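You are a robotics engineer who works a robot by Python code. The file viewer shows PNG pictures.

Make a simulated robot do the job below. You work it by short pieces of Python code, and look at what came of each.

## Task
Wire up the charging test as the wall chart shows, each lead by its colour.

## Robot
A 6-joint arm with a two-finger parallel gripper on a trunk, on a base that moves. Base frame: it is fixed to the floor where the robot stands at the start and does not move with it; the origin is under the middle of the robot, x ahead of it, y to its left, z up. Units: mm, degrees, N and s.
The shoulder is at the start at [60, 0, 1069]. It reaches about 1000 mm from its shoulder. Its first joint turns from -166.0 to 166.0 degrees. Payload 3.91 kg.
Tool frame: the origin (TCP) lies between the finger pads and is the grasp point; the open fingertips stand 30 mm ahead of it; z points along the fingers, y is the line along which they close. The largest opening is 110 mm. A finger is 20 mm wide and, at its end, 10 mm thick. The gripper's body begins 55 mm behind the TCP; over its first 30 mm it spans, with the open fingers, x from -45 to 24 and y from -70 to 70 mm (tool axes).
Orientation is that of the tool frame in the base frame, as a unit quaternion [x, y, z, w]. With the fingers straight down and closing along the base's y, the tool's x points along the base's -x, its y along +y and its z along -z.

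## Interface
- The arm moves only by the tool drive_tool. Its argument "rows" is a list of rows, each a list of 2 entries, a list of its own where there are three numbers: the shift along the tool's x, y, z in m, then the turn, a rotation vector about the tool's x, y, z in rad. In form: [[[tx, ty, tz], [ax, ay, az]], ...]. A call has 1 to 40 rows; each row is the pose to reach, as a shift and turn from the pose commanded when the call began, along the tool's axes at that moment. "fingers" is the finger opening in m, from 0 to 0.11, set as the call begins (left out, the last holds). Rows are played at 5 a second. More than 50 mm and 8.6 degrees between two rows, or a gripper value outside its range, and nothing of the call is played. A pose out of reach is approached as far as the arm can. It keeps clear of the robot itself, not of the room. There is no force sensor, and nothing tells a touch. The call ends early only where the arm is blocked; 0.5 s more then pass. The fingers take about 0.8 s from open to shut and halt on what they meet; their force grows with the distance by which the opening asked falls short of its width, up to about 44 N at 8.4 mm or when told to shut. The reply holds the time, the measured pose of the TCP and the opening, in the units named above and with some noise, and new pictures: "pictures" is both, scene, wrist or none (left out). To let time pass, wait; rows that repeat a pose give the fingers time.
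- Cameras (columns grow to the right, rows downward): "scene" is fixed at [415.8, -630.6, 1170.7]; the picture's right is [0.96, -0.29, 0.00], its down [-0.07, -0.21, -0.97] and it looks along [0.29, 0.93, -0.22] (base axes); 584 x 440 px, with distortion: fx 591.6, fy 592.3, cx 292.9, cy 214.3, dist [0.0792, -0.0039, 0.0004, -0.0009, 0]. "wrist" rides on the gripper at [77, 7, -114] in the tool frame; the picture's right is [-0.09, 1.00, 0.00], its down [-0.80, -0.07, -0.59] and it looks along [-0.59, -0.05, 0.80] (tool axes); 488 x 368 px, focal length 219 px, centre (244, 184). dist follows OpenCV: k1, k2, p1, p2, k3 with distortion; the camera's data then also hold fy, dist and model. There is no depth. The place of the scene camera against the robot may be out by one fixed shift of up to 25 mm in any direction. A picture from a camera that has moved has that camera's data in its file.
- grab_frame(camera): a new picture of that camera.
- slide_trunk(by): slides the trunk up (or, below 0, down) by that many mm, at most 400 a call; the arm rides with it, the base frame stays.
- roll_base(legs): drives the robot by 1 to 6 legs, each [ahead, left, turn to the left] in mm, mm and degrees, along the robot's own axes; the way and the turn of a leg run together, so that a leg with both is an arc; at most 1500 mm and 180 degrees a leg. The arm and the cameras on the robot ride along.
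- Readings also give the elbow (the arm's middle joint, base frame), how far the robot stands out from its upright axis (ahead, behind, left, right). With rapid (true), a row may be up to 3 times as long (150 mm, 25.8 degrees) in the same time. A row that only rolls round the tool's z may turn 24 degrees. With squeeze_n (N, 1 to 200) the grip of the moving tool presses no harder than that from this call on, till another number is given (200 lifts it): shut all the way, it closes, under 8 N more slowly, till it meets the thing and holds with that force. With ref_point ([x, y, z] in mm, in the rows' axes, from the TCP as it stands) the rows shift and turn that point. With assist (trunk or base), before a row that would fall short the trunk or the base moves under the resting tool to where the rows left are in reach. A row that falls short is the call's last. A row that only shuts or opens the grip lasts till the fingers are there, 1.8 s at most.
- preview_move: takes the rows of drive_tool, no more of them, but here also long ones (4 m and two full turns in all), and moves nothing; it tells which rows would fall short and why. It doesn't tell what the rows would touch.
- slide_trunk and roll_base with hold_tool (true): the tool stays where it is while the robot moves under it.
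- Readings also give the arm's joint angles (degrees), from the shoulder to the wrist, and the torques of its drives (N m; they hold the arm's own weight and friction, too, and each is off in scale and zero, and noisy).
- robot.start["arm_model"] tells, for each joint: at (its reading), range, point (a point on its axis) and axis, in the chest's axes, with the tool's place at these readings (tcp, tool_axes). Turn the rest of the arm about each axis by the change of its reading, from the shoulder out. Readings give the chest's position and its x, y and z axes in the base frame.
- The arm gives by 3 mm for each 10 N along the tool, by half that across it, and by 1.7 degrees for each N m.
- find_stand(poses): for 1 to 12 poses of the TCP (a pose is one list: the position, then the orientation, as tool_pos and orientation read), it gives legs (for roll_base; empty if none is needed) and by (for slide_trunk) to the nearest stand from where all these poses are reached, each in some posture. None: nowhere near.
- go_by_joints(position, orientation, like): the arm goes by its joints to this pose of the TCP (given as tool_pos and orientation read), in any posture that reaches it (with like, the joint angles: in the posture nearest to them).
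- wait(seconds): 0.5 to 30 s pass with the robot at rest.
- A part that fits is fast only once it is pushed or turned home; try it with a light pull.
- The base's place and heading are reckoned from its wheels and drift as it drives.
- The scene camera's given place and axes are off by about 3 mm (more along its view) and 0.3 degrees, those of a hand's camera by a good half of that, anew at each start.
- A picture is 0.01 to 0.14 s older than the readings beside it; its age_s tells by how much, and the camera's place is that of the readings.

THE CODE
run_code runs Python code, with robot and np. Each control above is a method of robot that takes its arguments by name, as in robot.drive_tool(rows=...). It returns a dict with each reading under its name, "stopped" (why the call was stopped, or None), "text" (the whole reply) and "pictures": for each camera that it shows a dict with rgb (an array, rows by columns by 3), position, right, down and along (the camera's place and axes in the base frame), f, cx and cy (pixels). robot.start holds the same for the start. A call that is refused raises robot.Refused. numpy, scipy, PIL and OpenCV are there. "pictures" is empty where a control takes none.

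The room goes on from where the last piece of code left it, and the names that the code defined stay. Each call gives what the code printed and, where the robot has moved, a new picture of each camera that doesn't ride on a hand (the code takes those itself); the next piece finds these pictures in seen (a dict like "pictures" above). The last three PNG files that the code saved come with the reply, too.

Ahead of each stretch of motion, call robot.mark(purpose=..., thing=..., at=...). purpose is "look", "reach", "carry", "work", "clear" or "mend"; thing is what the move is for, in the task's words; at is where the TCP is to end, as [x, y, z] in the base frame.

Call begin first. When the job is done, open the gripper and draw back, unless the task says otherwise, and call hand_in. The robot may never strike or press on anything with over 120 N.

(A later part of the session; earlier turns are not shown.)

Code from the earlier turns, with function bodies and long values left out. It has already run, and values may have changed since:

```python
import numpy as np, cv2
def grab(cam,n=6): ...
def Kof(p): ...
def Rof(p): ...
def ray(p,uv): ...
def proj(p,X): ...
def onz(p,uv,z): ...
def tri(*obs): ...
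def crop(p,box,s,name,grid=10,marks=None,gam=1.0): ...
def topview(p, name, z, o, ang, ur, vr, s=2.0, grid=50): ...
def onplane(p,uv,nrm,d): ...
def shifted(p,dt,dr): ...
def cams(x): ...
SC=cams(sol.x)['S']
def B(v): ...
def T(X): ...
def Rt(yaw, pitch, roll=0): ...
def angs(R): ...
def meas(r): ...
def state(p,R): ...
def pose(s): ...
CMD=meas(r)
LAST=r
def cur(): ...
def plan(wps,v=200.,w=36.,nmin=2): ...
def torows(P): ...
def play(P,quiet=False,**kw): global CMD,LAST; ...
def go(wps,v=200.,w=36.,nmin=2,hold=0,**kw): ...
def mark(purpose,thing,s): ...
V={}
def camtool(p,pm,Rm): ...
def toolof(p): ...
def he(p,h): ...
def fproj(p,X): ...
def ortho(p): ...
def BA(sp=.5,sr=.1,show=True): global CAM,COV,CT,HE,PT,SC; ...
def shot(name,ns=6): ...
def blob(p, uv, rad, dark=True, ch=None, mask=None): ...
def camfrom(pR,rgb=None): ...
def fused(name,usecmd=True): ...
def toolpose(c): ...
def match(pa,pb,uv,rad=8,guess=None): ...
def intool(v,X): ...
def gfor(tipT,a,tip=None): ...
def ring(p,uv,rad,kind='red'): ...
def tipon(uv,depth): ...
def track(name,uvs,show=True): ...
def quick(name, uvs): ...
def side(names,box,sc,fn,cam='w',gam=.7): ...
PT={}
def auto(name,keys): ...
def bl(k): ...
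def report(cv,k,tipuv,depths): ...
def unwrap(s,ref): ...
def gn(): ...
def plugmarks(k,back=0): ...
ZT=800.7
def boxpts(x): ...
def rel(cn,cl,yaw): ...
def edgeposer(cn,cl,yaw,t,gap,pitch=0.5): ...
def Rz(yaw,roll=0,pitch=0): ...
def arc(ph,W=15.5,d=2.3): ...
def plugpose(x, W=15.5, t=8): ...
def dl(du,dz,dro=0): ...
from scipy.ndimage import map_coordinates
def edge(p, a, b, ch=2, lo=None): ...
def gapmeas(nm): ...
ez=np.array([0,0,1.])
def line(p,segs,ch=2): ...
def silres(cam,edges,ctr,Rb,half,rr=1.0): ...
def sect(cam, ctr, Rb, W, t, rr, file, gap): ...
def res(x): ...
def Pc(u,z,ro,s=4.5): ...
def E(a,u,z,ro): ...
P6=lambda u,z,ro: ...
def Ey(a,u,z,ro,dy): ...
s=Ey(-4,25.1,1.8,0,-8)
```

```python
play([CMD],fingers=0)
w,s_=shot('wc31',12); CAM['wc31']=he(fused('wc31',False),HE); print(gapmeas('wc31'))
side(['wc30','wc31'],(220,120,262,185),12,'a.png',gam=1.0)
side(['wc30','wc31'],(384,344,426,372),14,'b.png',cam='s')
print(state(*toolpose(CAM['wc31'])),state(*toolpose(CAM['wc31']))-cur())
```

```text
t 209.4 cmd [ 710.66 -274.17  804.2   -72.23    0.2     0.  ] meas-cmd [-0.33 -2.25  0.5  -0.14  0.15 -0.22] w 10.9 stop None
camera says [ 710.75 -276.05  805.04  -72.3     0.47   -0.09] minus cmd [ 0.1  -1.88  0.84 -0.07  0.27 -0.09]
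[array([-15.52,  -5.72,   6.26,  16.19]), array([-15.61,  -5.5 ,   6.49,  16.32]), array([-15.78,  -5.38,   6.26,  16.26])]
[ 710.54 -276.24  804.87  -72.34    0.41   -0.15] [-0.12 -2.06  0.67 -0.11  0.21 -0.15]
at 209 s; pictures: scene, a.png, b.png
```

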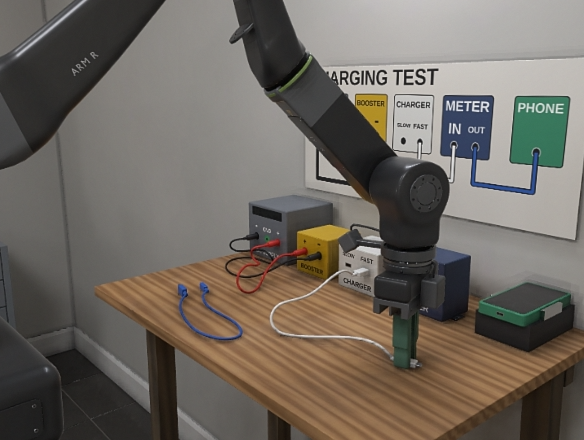

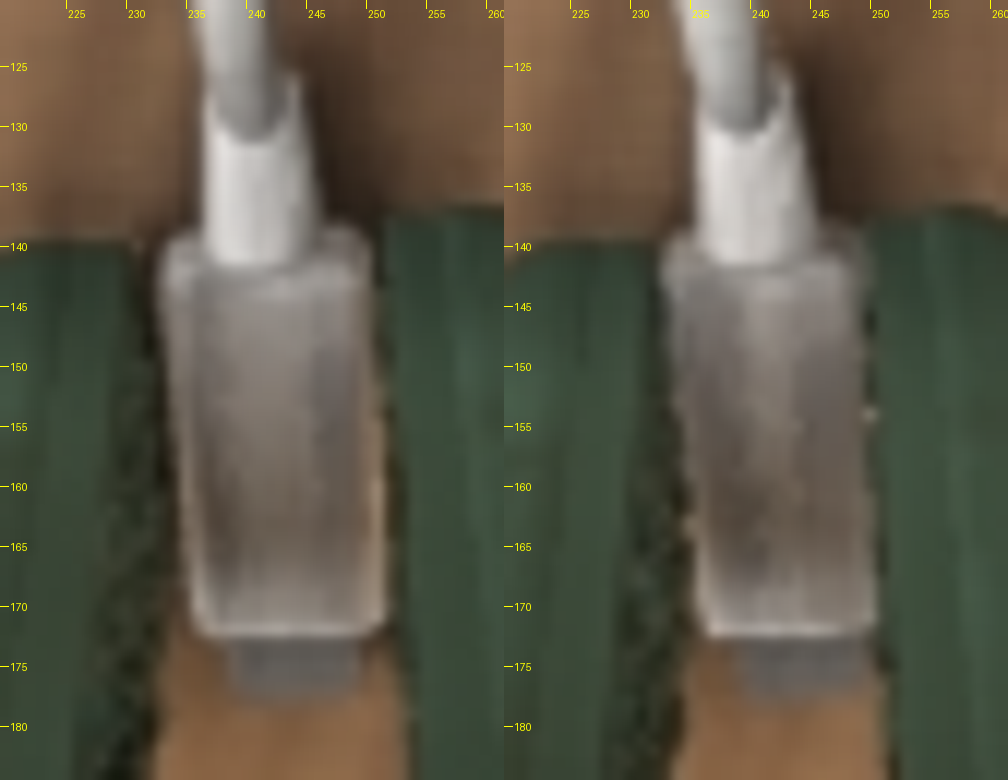

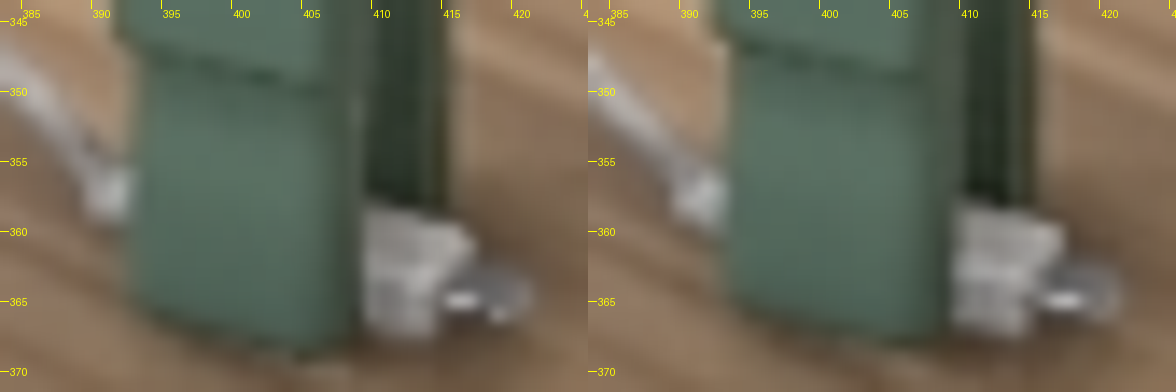

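```python
def rowedge(p,cols,r0,r1,ch=2,sign=-1):
    im=p['rgb'][...,ch].astype(float) if ch is not None else p['rgb'].astype(float).mean(2); out=[]
    for c in cols:
        rr=np.arange(r0,r1,.05); v=map_coordinates(im,[rr,np.full_like(rr,c)],order=3,mode='nearest'); g=np.gradient(v)*sign; i=np.argmax(g); wgt=np.clip(g-g[i]*.4,0,None)*(abs(rr-rr[i])<1.2); out.append((wgt*rr).sum()/wgt.sum())
    out=np.array(out); k=np.polyfit(cols,out,1); return np.round(out,2),round(k[0],3),round(np.polyval(k,np.mean(cols)),2)
for nm in('wc29','wc30','wc31'):
    p=V[nm]['w']; d=-5 if nm=='wc29' else 0
    print(nm,rowedge(p,np.arange(238,250),170+d,175+d),rowedge(p,np.arange(241,248),175+d,181+d))
for nm in('wb19','wb20','wb23'):
    p=V[nm]['w']; print(nm,rowedge(p,np.arange(237,252),173,178))
a=proj(CT,[[-15,-5,23],[-15,5,23]]); print('square',a,(a[1,1]-a[0,1])/(a[1,0]-a[0,0]))
a=proj(CT,[[-15,-5,23.5],[-15,5,22.5]]); print('5.7 deg',(a[1,1]-a[0,1])/(a[1,0]-a[0,0]))
crop(V['wc31']['w'],(228,160,258,182),30,'a.png',grid=5,gam=1)
```

```text
wc29 (array([166.85, 166.61, 166.64, 167.48, 167.58, 167.52, 167.51, 167.56,
       167.59, 167.71, 167.76, 167.64]), np.float64(0.095), np.float64(167.37)) (array([171.71, 172.29, 172.47, 172.46, 172.5 , 172.59, 172.66]), np.float64(0.124), np.float64(172.38))
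wc30 (array([172.7 , 172.57, 172.57, 172.59, 172.58, 172.58, 172.56, 172.56,
       172.58, 172.59, 172.58, 172.54]), np.float64(-0.006), np.float64(172.58)) (array([177.42, 177.59, 178.11, 178.02, 177.76, 177.82, 177.62]), np.float64(0.025), np.float64(177.76))
wc31 (array([172.58, 172.56, 172.57, 172.57, 172.6 , 172.59, 172.56, 172.59,
       172.6 , 172.57, 172.49, 172.23]), np.float64(-0.015), np.float64(172.54)) (array([178.2 , 178.21, 177.87, 178.09, 177.73, 177.88, 178.26]), np.float64(-0.022), np.float64(178.04))
wb19 (array([175.66, 175.66, 175.65, 175.57, 175.55, 175.55, 175.56, 175.56,
       175.55, 175.55, 175.55, 175.46, 175.36, 175.1 , 174.97]), np.float64(-0.036), np.float64(175.49))
wb20 (array([174.34, 175.58, 175.87, 175.56, 175.53, 175.54, 175.55, 175.55,
       175.51, 175.53, 175.51, 175.33, 175.12, 174.89, 174.88]), np.float64(-0.018), np.float64(175.35))
wb23 (array([175.47, 175.46, 175.67, 175.46, 175.48, 175.45, 175.44, 175.4 ,
       175.37, 175.43, 175.44, 175.29, 175.38, 174.92, 174.52]), np.float64(-0.044), np.float64(175.35))
square [[237.22 173.46]
 [250.43 172.49]] -0.07382103972721904
5.7 deg -0.018225912260693245
at 209 s; pictures: a.png
```

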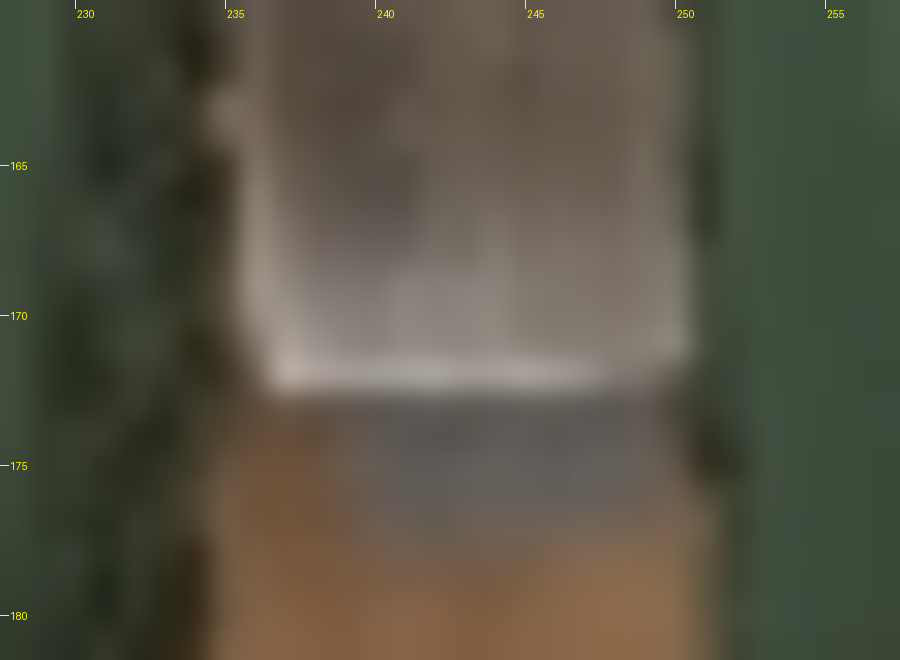

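```python
print(onplane(CT,(243.2,172.3),ez,23.7),onplane(CT,(243.9,177.9),ez,26.2),onplane(CT,(240.7,142.3),ez,23.7))
TIP=np.array([-21.6,-0.15,27.5]); off=np.array([-1.5,-3.0,0.6,-0.08,0,-0.2])
s=gfor(T(PT['in'])+[-5.5,0,0],[0,0.4,0])-off; print(s)
mark('carry','white USB-C plug',s)
c0=cur()
go([c0+[3,2,20,3,0,0],[765,-205,846,-35,.4,0],s+[-16,-3,0,-3,0,0],s],v=140,w=45,hold=1)
w,s_=shot('wc32',12); CAM['wc32']=he(fused('wc32',False),HE)
crop(w,(215,135,275,205),12,'a.png',grid=5,gam=.7,marks=proj(CAM['wc32'],PT['in']))
crop(s_,(378,262,428,302),18,'b.png',grid=5,gam=.7,marks=proj(SC,PT['in']))
print(state(*toolpose(CAM['wc32']))-cur())
```

```text
[-14.81  -0.45  23.7 ] [-21.74  -0.51  26.2 ] [ 9.98  0.03 23.7 ]
[ 836.84 -148.42  844.08    0.08    0.4     0.2 ]
t 212.6 cmd [ 836.84 -148.42  844.08    0.08    0.4     0.2 ] meas-cmd [-1.55 -1.89 -0.38 -0.01 -0.29 -0.22] w 10.9 stop None
camera says [ 836.15 -150.45  845.12    0.06    0.24    0.03] minus cmd [-0.68 -2.03  1.04 -0.02 -0.16 -0.17]
[-1.12 -1.96  0.33 -0.02 -0.22 -0.2 ]
at 213 s; pictures: scene, a.png, b.png
```

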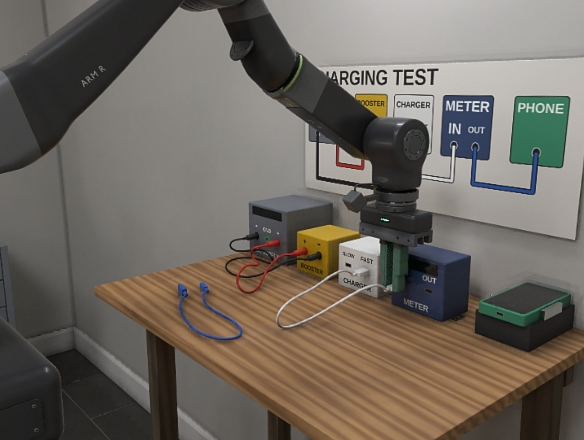

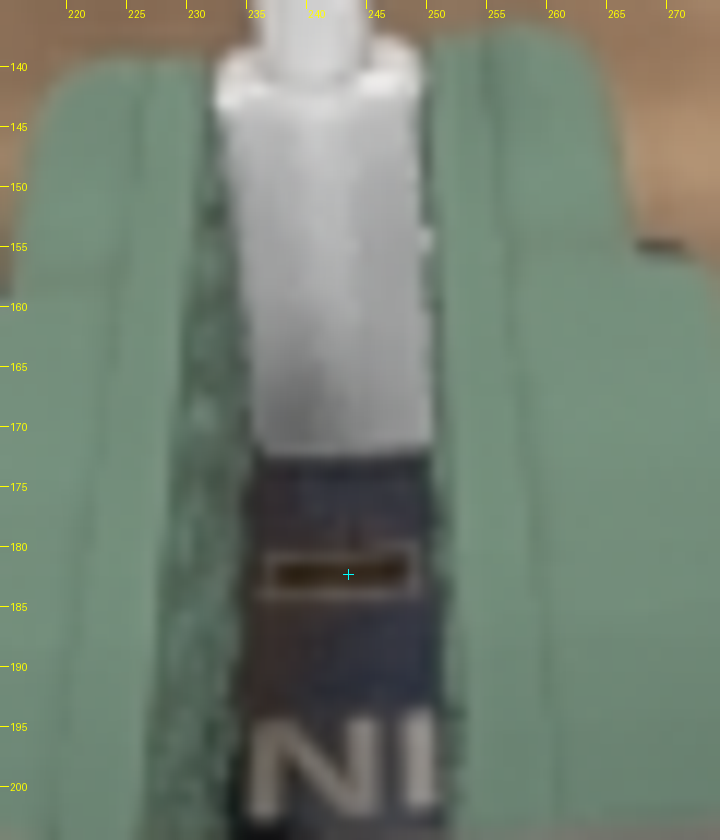

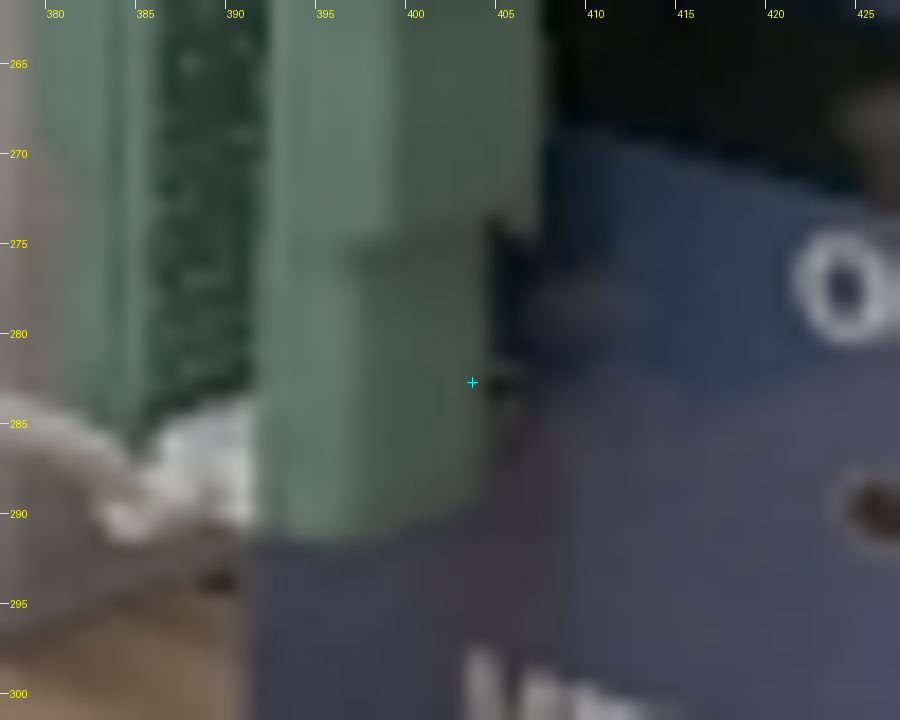

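```python
st=quick('wc32',{'in':(243.0,182.25)}); TIP=np.array([-21.7,-0.45,27.4])
p_,R=toolpose(CAM['wc32']); d=T(PT['in']-(p_+R@TIP)); print(d)
s0=cur()+np.r_[0,d[1:],0,0,0]
mark('work','white USB-C plug',s0+[d[0]+7,0,0,0,0,0])
go([s0+[1.5,0,0,0,0,0],s0+[d[0]+3.8,0,0,0,0,0]],v=11,hold=1)
w,s_=shot('wc33',12); CAM['wc33']=he(fused('wc33',False),HE)
side(['wc32','wc33'],(225,160,262,205),13,'a.png',gam=.6)
st=state(*toolpose(CAM['wc33'])); print(st,st-cur(),'tip',st[0]+21.7)
```

```text
wc32 [ 835.82 -149.99  844.46    0.08    0.18    0.02] minus cmd [-1.02 -1.57  0.38 -0.   -0.22 -0.18]
[ 4.92 -1.15  0.21]
t 213.9 cmd [ 845.56 -149.58  844.29    0.08    0.4     0.2 ] meas-cmd [-4.24 -1.41  0.91 -0.13 -0.76 -0.24] w 10.9 stop None
camera says [ 842.04 -151.43  846.08    0.01   -0.39    0.06] minus cmd [-3.52 -1.86  1.79 -0.07 -0.79 -0.14]
[ 841.68 -151.21  845.64   -0.02   -0.37    0.01] [-3.88 -1.63  1.35 -0.1  -0.77 -0.19] tip 863.3771168102154
at 214 s; pictures: scene, a.png
```

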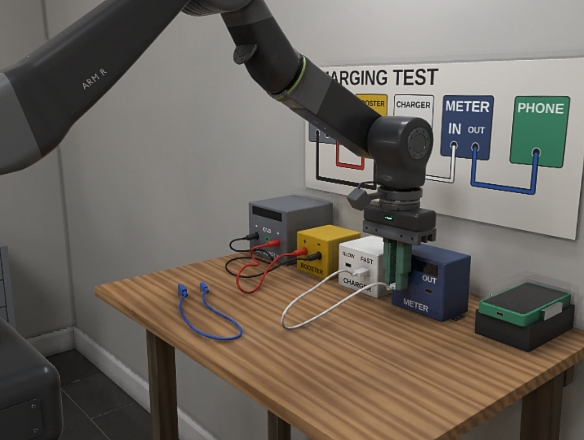

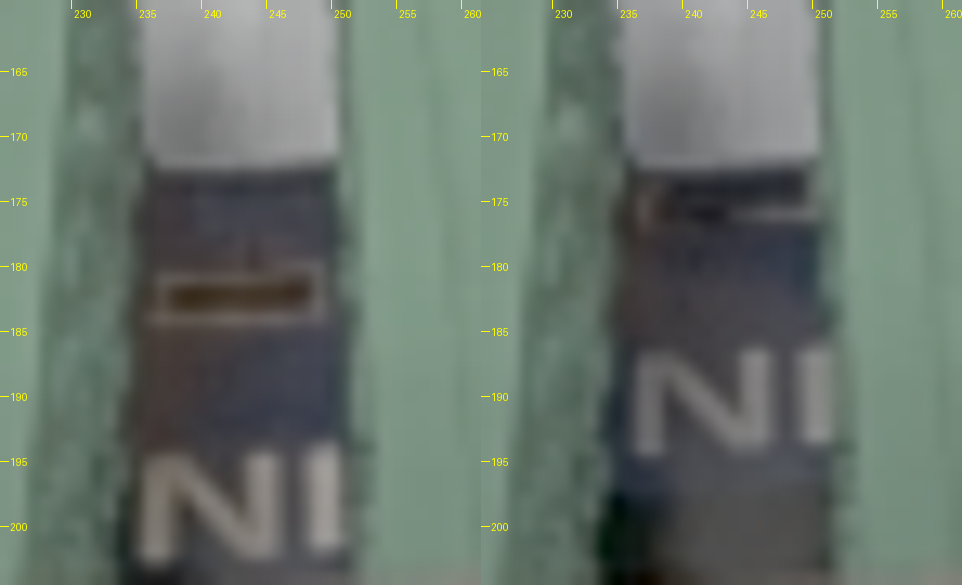

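```python
go([cur()+[6.6,0,-.3,0,0,0]],v=10,hold=1)
w,s_=shot('wc34',12); CAM['wc34']=he(fused('wc34',False),HE)
side(['wc33','wc34'],(225,135,262,205),11,'a.png',gam=.6)
st=state(*toolpose(CAM['wc34'])); print(st,st-cur(),'body front',st[0]+14.8)
```

```text
t 215.0 cmd [ 852.16 -149.58  843.99    0.08    0.4     0.2 ] meas-cmd [-5.56 -2.03  0.81 -0.01 -0.74 -0.13] w 10.9 stop None
camera says [ 846.19 -152.11  845.59   -0.     -0.6     0.09] minus cmd [-5.97 -2.54  1.6  -0.08 -1.   -0.11]
[ 846.4  -151.86  845.19    0.03   -0.47    0.08] [-5.76 -2.29  1.21 -0.05 -0.87 -0.12] body front 861.1986965642412
at 215 s; pictures: scene, a.png
```

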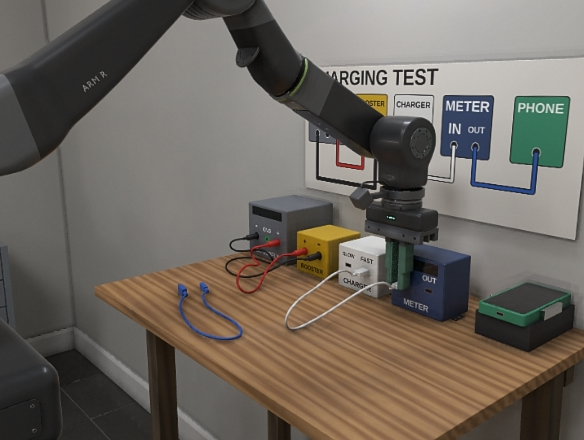

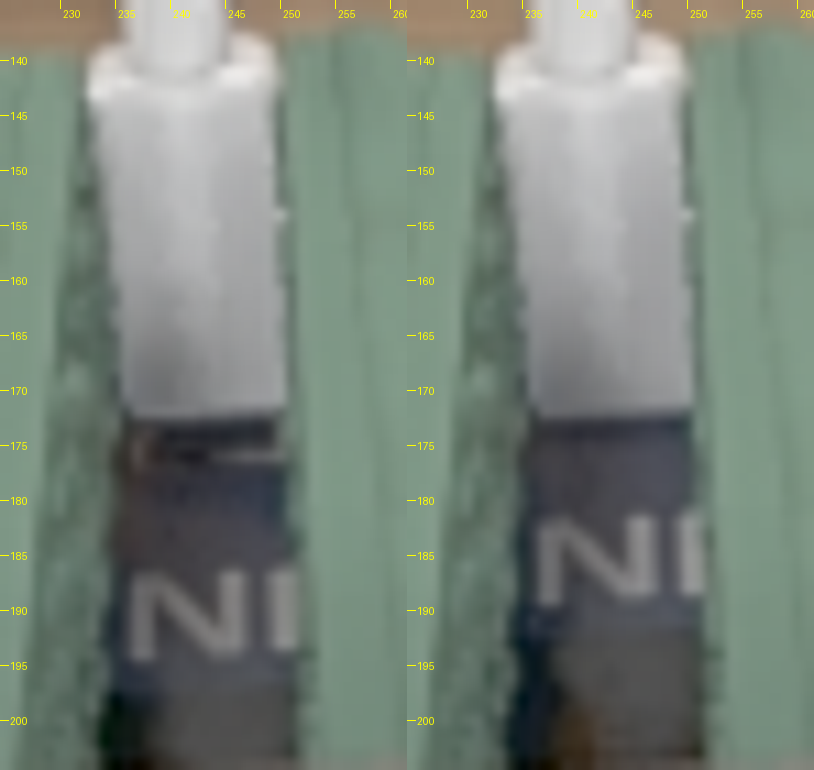

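```python
go([cur()+[-5.6,0,0,0,0,0]],v=14,hold=1)
w,s_=shot('wc35',12); CAM['wc35']=he(fused('wc35',False),HE)
side(['wc34','wc35'],(225,135,262,205),11,'a.png',gam=.6)
st=state(*toolpose(CAM['wc35'])); print(st,st-cur(),'body front',st[0]+14.8)
crop(s_,(165,270,255,350),10,'b.png',grid=5,gam=.9)
topview(s_,'c.png',ZT+5,(0,0),23.7,(500,900),(-430,320),1.9)
```

```text
t 215.9 cmd [ 846.56 -149.58  843.99    0.08    0.4     0.2 ] meas-cmd [ 0.04 -2.07  0.51 -0.13 -0.06 -0.27] w 10.9 stop None
camera says [ 847.57 -151.05  845.08    0.02    0.29    0.05] minus cmd [ 1.01 -1.47  1.09 -0.06 -0.11 -0.15]
[ 847.09 -151.35  844.79   -0.01    0.31   -0.01] [ 0.53 -1.77  0.8  -0.09 -0.09 -0.21] body front 861.8867220569558
at 216 s; pictures: scene, a.png, b.png, c.png
```

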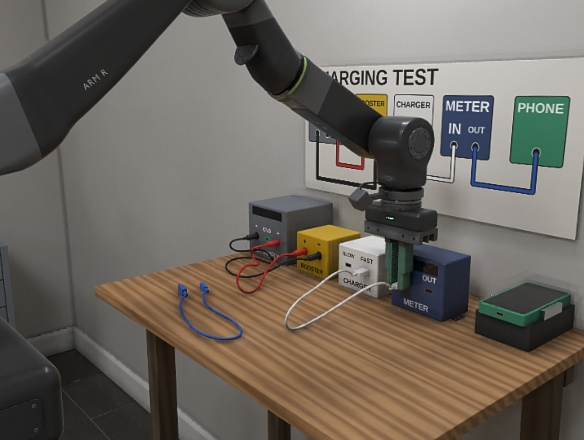

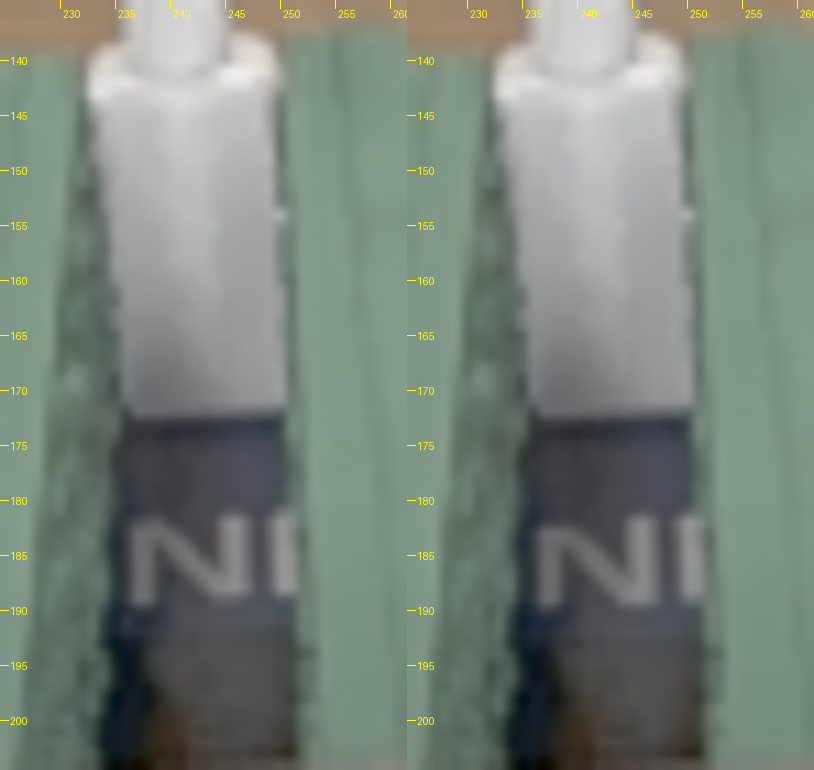

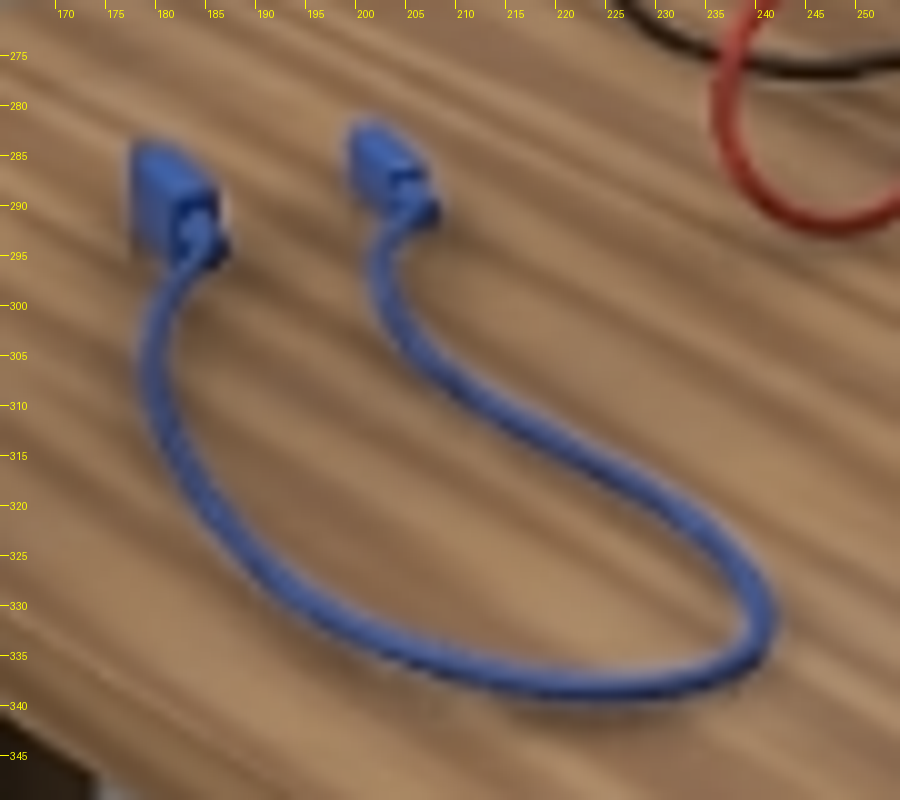

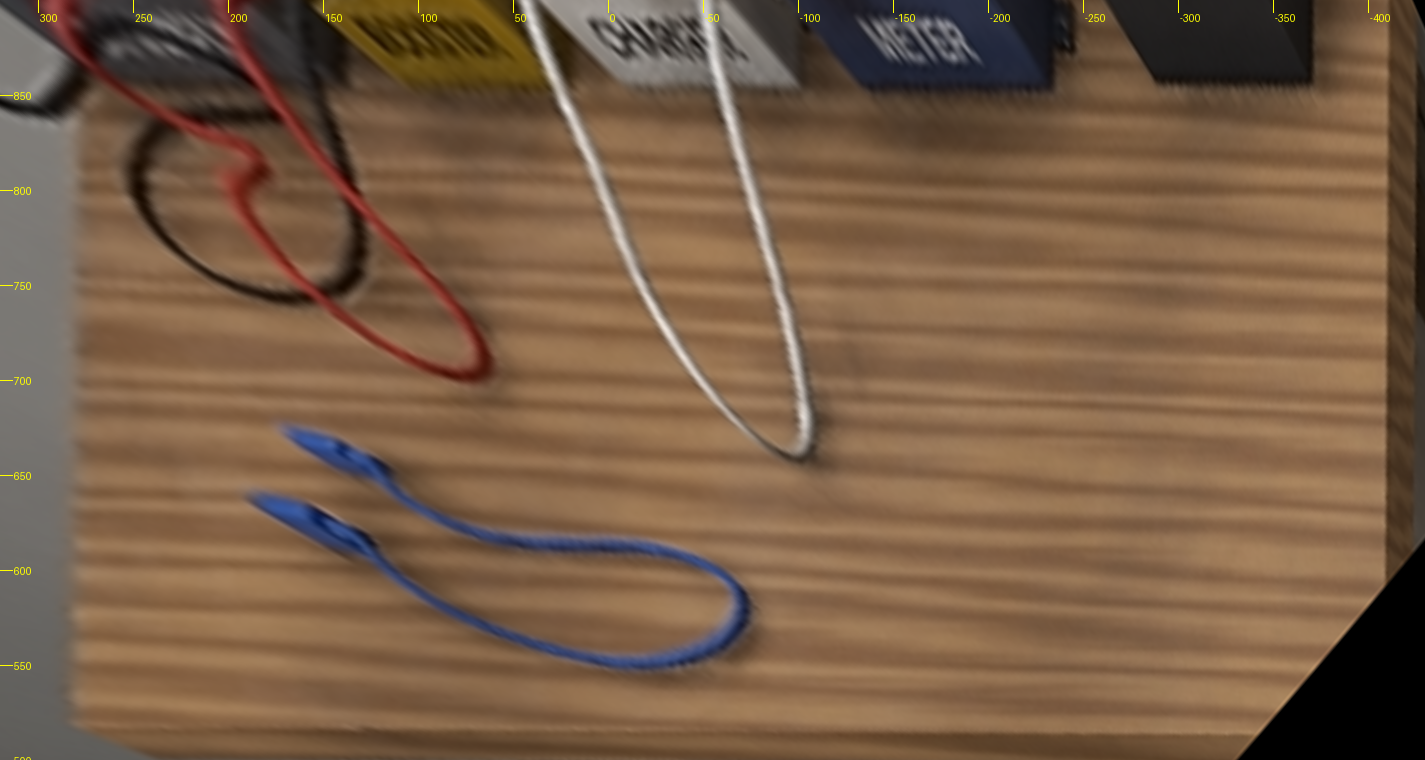

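```python
c0=cur(); s1=c0+[-4,0,26,0,0,0]
mark('clear','white USB-C plug',s1)
play([CMD],fingers=22,quiet=True)
h=np.array([640,160,842,76,0.4,0.]); 
P=plan([c0+[-1,0,11,0,0,0],s1,[790,-110,886,12,.4,0],[690,70,875,52,.4,0],h],v=230,w=45)
k=next(i for i,p in enumerate(P) if state(*p)[2]>c0[2]+24)
print(len(P),k,robot.preview_move(rows=torows(P))['text'][:300])
play(P[:k+1],quiet=True)
mark('reach','blue USB plugs',h)
play(P[k+1:]+[P[-1]])
w,s_=shot('b0',12); CAM['b0']=he(fused('b0',False),HE)
crop(w,(185,50,305,170),8,'a.png',grid=5,gam=.8)
crop(s_,(165,260,235,320),12,'b.png',grid=5,gam=.9)
print(state(*toolpose(CAM['b0']))-cur(),LAST['text'])
```

```text
13 1 every row is in reach
t 220.9 cmd [640.  160.  842.   76.    0.4   0. ] meas-cmd [-1.05 -1.12  0.2  -0.21 -0.4   0.  ] w 22.3 stop None
camera says [640.05 157.15 842.64  75.96  -0.04   0.08] minus cmd [ 0.05 -2.85  0.64 -0.04 -0.44  0.08]
[-0.5  -1.99  0.42 -0.12 -0.42  0.04] time_s: 220.9
tool_pos: [521.2, 402.3, 869.2]
orientation: [0.763, -0.646, 0.0, 0.0]
width: 22.3
joint angles: [-30.2, 48.9, 0.0, 93.1, 0.0, 37.8, -45.1]
joint torques: [0.97, -19.13, 0.93, -5.38, -0.66, -0.04, 0.01]
elbow: [363.4, 289.8, 1389.3]
joints allow a turn about the tool's z of: [210.0, -120.0]
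trunk travel left (down, up): [-484.0, 56.0]
robot x, y, heading: [137.2, 29.8, 24.2]
stands out: [563.0, 280.0, 295.0, 280.0]
chest position: [138.8, 29.9, 1070.2]
chest axes: [[0.9118, 0.4105, -0.0012], [-0.4105, 0.9118, -0.0008], [0.0008, 0.0012, 1.0]]
at 221 s; pictures: scene, a.png, b.png
```

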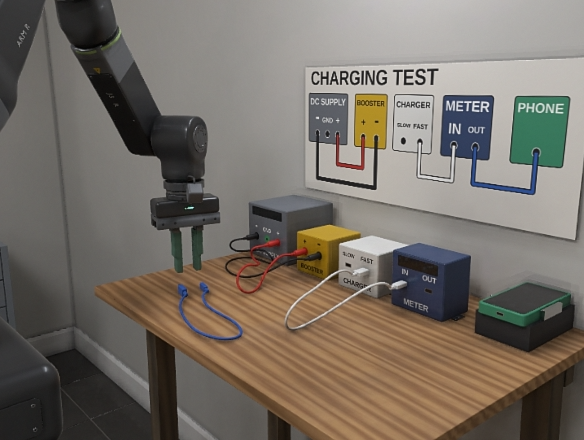

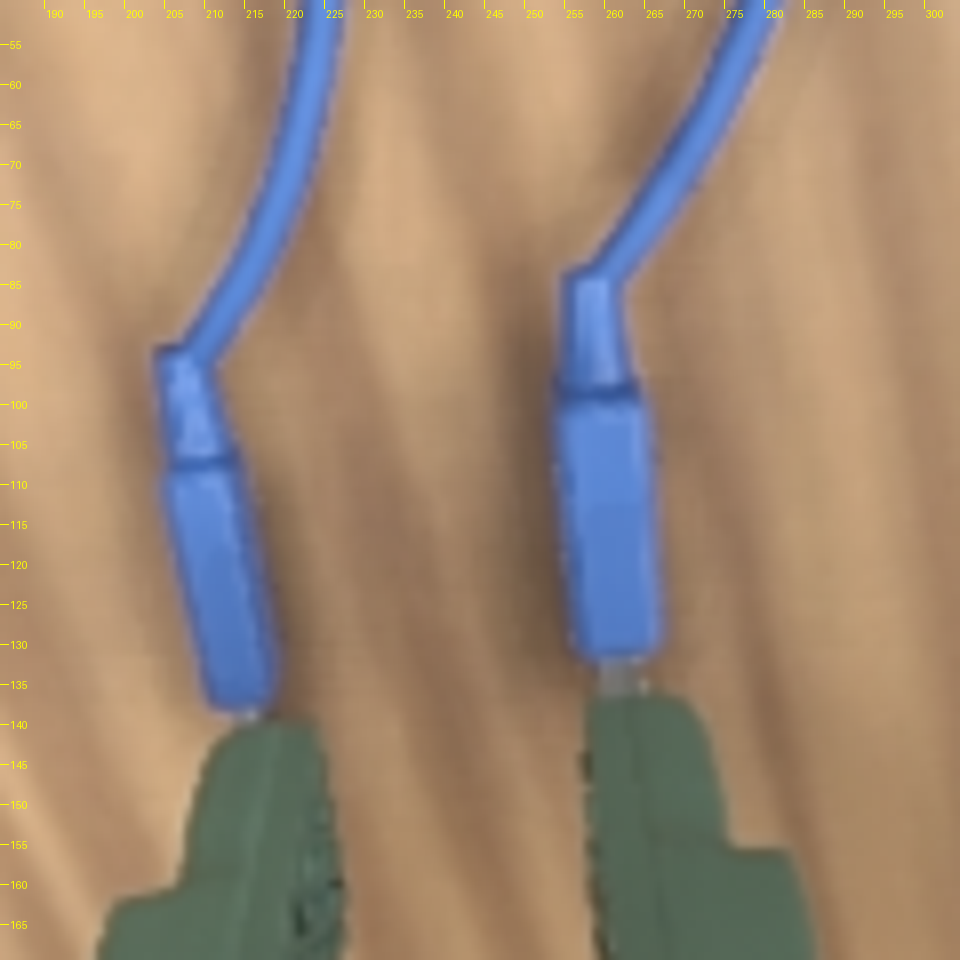

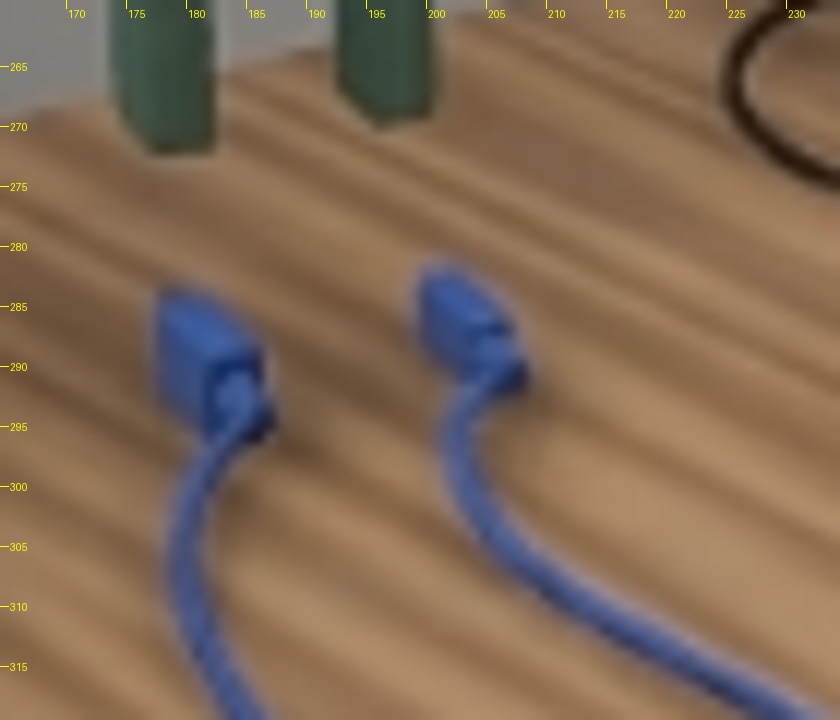

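```python
c=CAM['b0']; BP={}
for k,u1,u2,W in(('A',(259.6,99.7),(261.7,132),15.3),('C',(209.0,108.5),(214.0,138.3),11.4)):
    a=T(onz(c,u1,ZT+W)); b=T(onz(c,u2,ZT+W)); m=(a+b)/2; yw=np.degrees(np.arctan2(*(b-a)[[1,0]])); BP[k]=(m,yw); print(k,m,yw,np.linalg.norm(a-b))
d=BP['C'][0]-BP['A'][0]
for k in 'AC':
    y=np.radians(BP[k][1]); print(k,'C-A along',d[0]*np.cos(y)+d[1]*np.sin(y),'left',-d[0]*np.sin(y)+d[1]*np.cos(y))
bp=np.array(list(boxpts([*BP['A'][0][:2],BP['A'][1],25,8.3,15.5]).values())+list(boxpts([*BP['C'][0][:2],BP['C'][1],25,7.6,11.6]).values()))
crop(s_,(170,275,215,305),18,'b.png',grid=5,gam=.9,marks=proj(SC,bp))
crop(w,(195,85,275,145),12,'a.png',grid=5,gam=.8,marks=proj(c,bp))
```

```text
A [620.06 146.26 816.  ] 77.15325153616376 25.561758359514933
C [659.64 140.46 812.1 ] 75.15766358352212 25.057289201984585
A C-A along 3.140254629299779 left -39.87649015084745
C C-A along 4.5269507246249026 left -39.74295387894929
at 221 s; pictures: b.png, a.png
```

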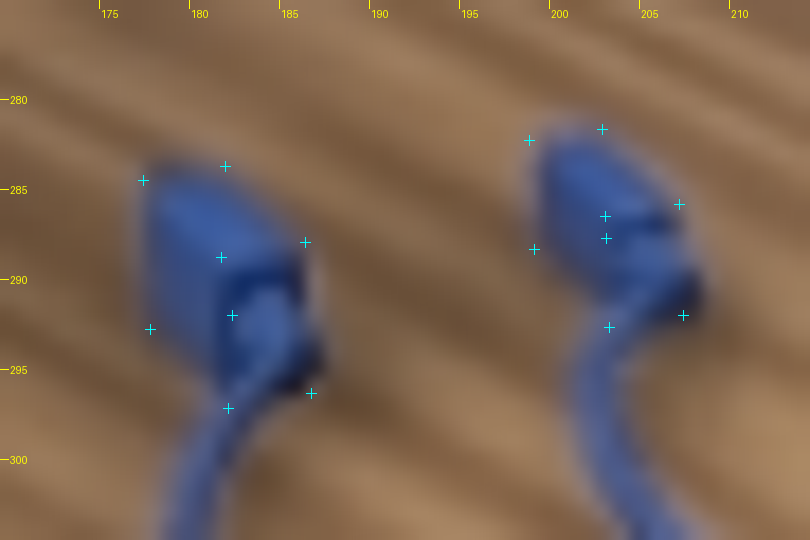

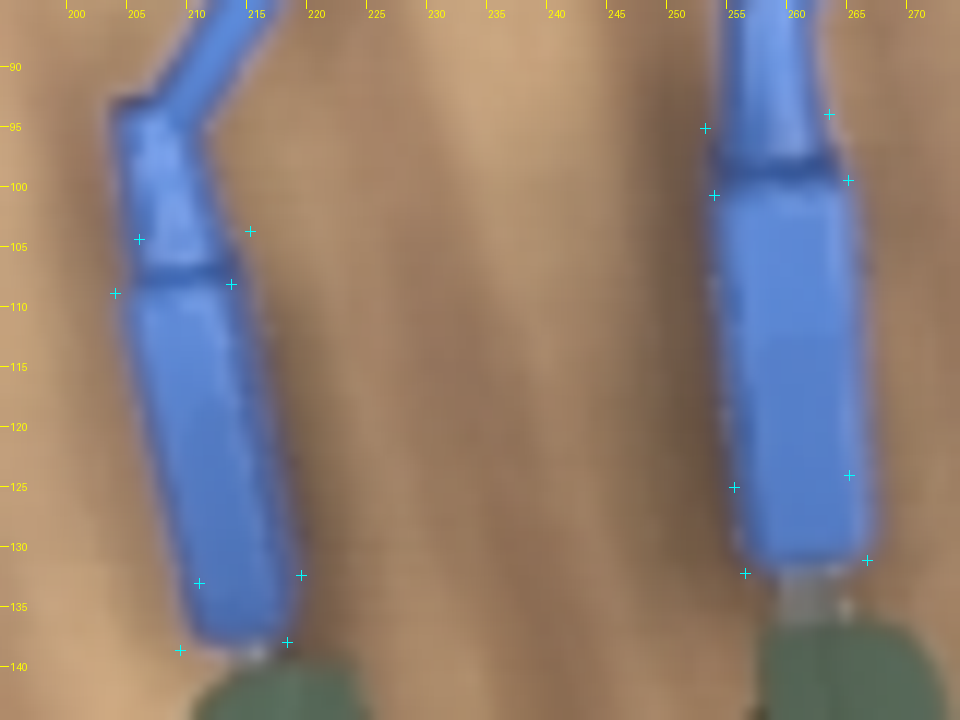

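```python
off=np.array([-0.5,-2.0,0.9,-0.1,-0.4,0.05])
E=edgeposer(659.6,140.5,75.2,7.7,13.4); aa=-2.5
def Pc(u,z,ro,s=6.0): return E(aa,u-s*np.cos(np.radians(ro)),z+s*np.sin(np.radians(ro)),ro)
h=Pc(-7.7,14.6,11); mark('reach','blue USB-C plug',h)
go([Pc(-7.2,24,9),h],v=50,w=25,hold=1,fingers=13.4)
w,s_=shot('bc0',12); CAM['bc0']=he(fused('bc0',False),HE); print(gapmeas('bc0'))
side(['wc26','bc0'],(205,110,285,180),7,'a.png',gam=.8)
crop(s_,(170,265,220,305),16,'b.png',grid=5,gam=.9)
print(state(*toolpose(CAM['bc0']))-cur())
```

```text
t 222.1 cmd [644.23 144.08 819.77  75.3    0.9   10.95] meas-cmd [-1.77 -3.   -1.69  0.   -0.46 -0.16] w 13.4 stop None
camera says [642.36 140.88 820.09  75.21   0.44  10.86] minus cmd [-1.87 -3.2   0.32 -0.09 -0.46 -0.09]
[array([-20.48,  -6.35,   7.37,  22.74]), array([-19.33,  -6.23,   7.66,  22.3 ]), array([-18.16,  -5.76,   7.54,  21.93])]
[-1.82 -3.1  -0.69 -0.04 -0.46 -0.13]
at 222 s; pictures: scene, a.png, b.png
```

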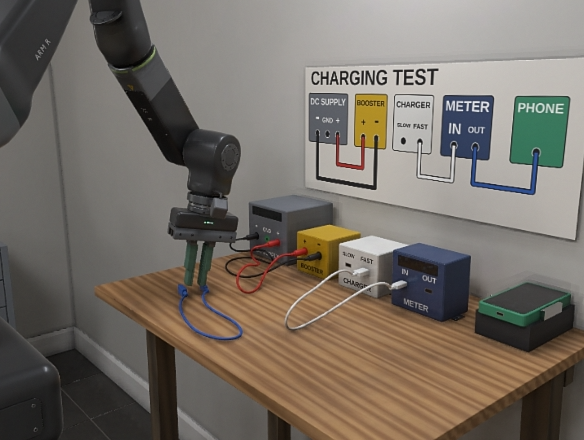

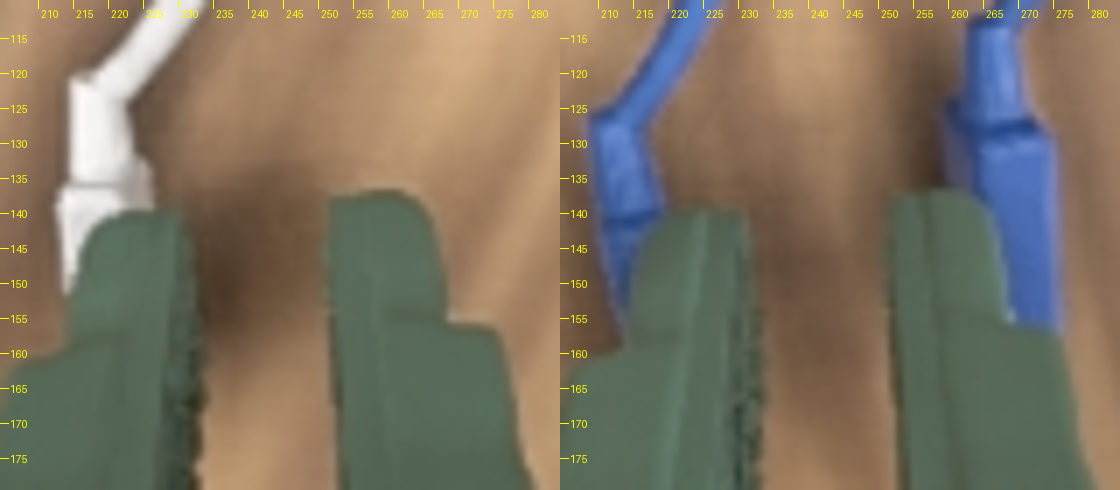

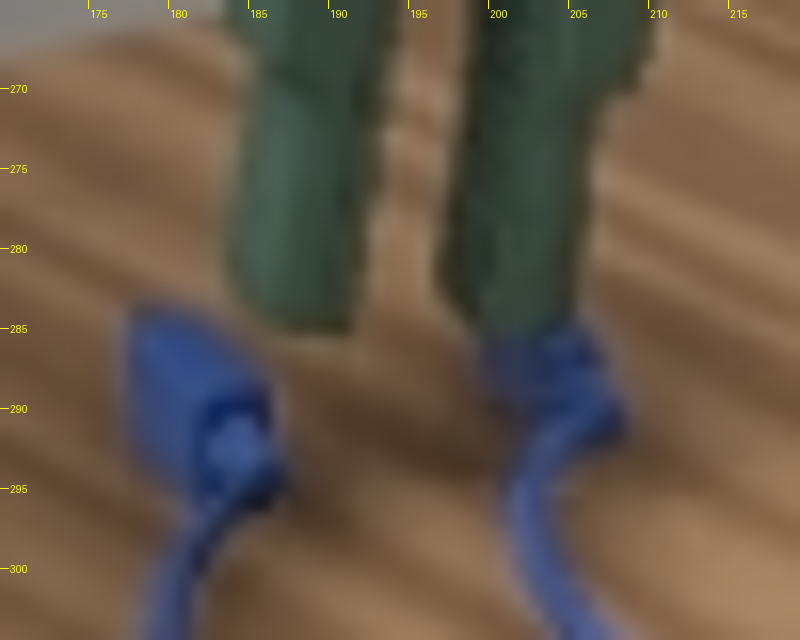

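```python
off=np.array([-1.8,-3.1,-0.2,-0.05,-0.46,-0.1])
E=edgeposer(659.6+0.9,140.5-0.2,76.5,7.7,13.4)
print(Pc(-7.7,13.4,11)-cur())
mark('work','blue USB-C plug',Pc(8.8,9.9,-16))
go([Pc(u,z,ro) for u,z,ro in[(-7.5,13.6,11),(-7.5,12.0,11),(-7.1,10.2,11.5),(-2.8,11.4,13)]],v=9,w=20)
w,s_=shot('bc1',12); CAM['bc1']=he(fused('bc1',False),HE)
side(['wc26','bc0','bc1'],(203,115,243,175),10,'a.png',gam=.8)
side(['bc0','bc1'],(185,272,220,300),16,'b.png',cam='s',gam=.7)
print(state(*toolpose(CAM['bc1']))-cur())
```

```text
[ 2.17  0.54 -0.1   1.25  0.06  0.15]
t 224.0 cmd [651.35 143.43 818.08  76.55   0.96  13.1 ] meas-cmd [-0.93 -2.99  0.6  -0.24 -0.56 -0.18] w 13.3 stop None
camera says [651.1  140.59 820.43  76.31   0.4   12.9 ] minus cmd [-0.26 -2.84  2.35 -0.24 -0.56 -0.2 ]
[-0.59 -2.92  1.48 -0.24 -0.56 -0.19]
at 224 s; pictures: scene, a.png, b.png
```

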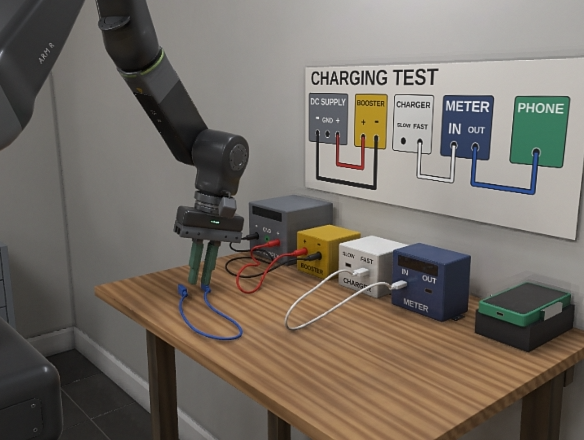

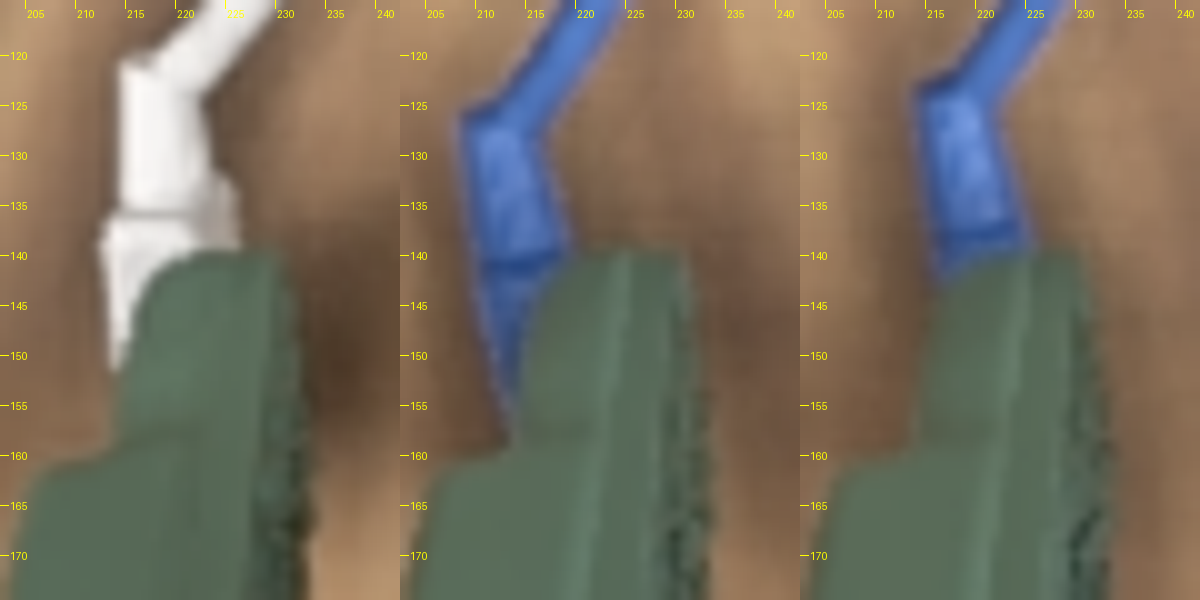

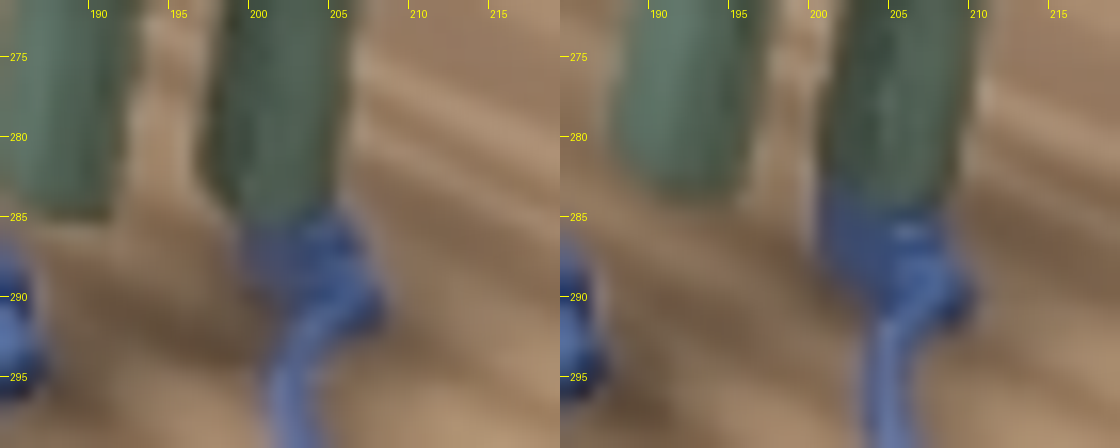

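```python
mark('mend','blue USB-C plug',E(aa,-11.4,12,4))
go([Pc(-2.8,14.8,12),E(aa,-11.2,15,6),E(aa,-11.4,11.9,4)],v=14,w=20)
w,s_=shot('bc2',12); CAM['bc2']=he(fused('bc2',False),HE)
side(['wc25','bc1','bc2'],(203,115,243,175),10,'a.png',gam=.8)
side(['bc1','bc2'],(178,272,218,300),14,'b.png',cam='s',gam=.7)
print(state(*toolpose(CAM['bc2']))-cur())
```

```text
t 225.3 cmd [648.07 144.22 816.26  76.55   0.96   4.1 ] meas-cmd [-2.03 -3.22 -0.29 -0.16 -0.28 -0.09] w 13.4 stop None
camera says [647.67 140.61 817.08  76.47   0.69   3.93] minus cmd [-0.41 -3.6   0.82 -0.08 -0.27 -0.17]
[-1.22 -3.41  0.26 -0.12 -0.28 -0.13]
at 225 s; pictures: scene, a.png, b.png
```

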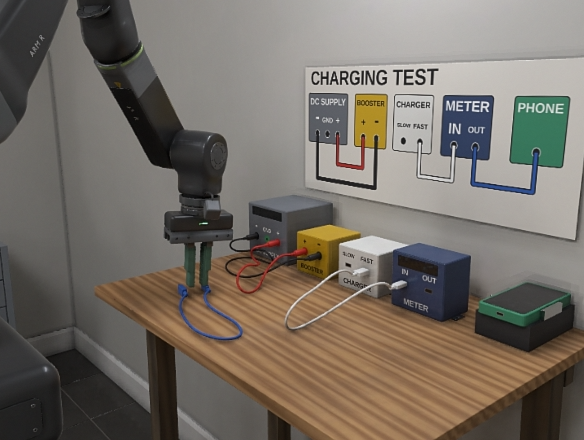

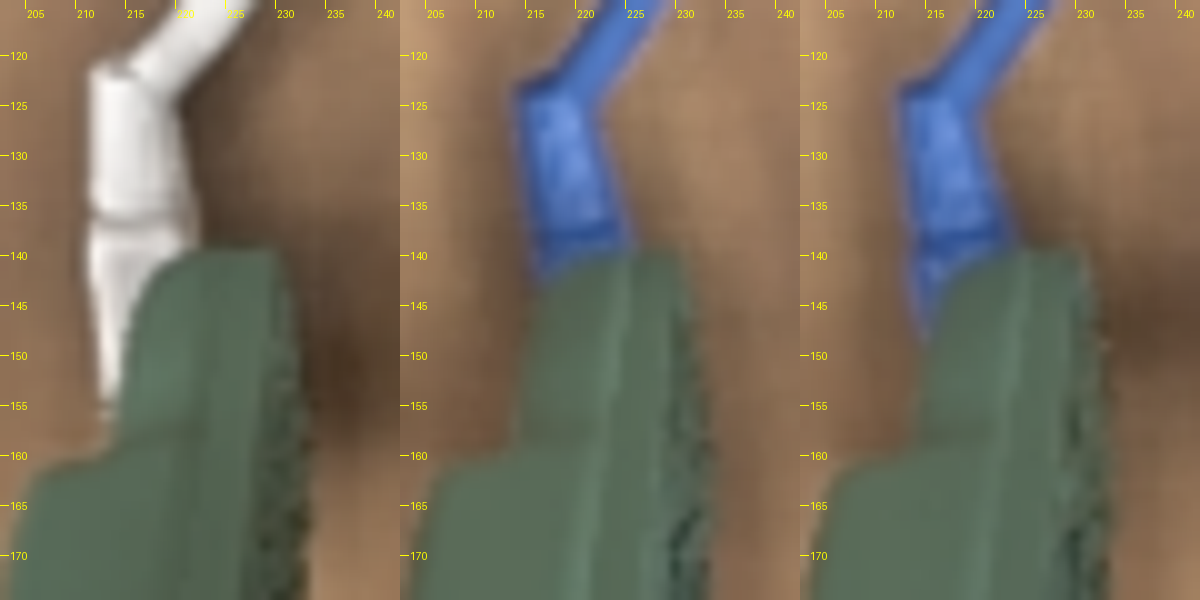

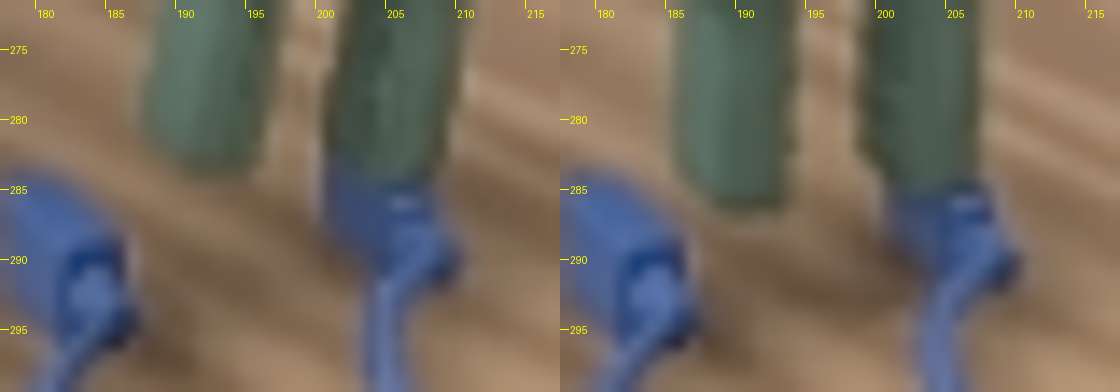

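```python
go([E(aa,-11.7,13.6,3.5),E(aa,-12.9,13.6,3),E(aa,-12.9,10.8,3)],v=10,w=20)
w,s_=shot('bc3',12); CAM['bc3']=he(fused('bc3',False),HE)
side(['wc25','bc2','bc3'],(203,115,243,175),10,'a.png',gam=.8)
side(['bc2','bc3'],(178,272,218,300),14,'b.png',cam='s',gam=.7)
print(state(*toolpose(CAM['bc3']))-cur())
```

```text
t 226.4 cmd [646.56 144.58 815.05  76.55   0.96   3.1 ] meas-cmd [-0.61 -3.35  1.2  -0.33 -0.28  0.01] w 13.0 stop None
camera says [647.17 140.76 816.58  76.41   0.7    3.06] minus cmd [ 0.61 -3.82  1.53 -0.14 -0.26 -0.04]
[-0.   -3.58  1.36 -0.24 -0.27 -0.01]
at 226 s; pictures: scene, a.png, b.png
```

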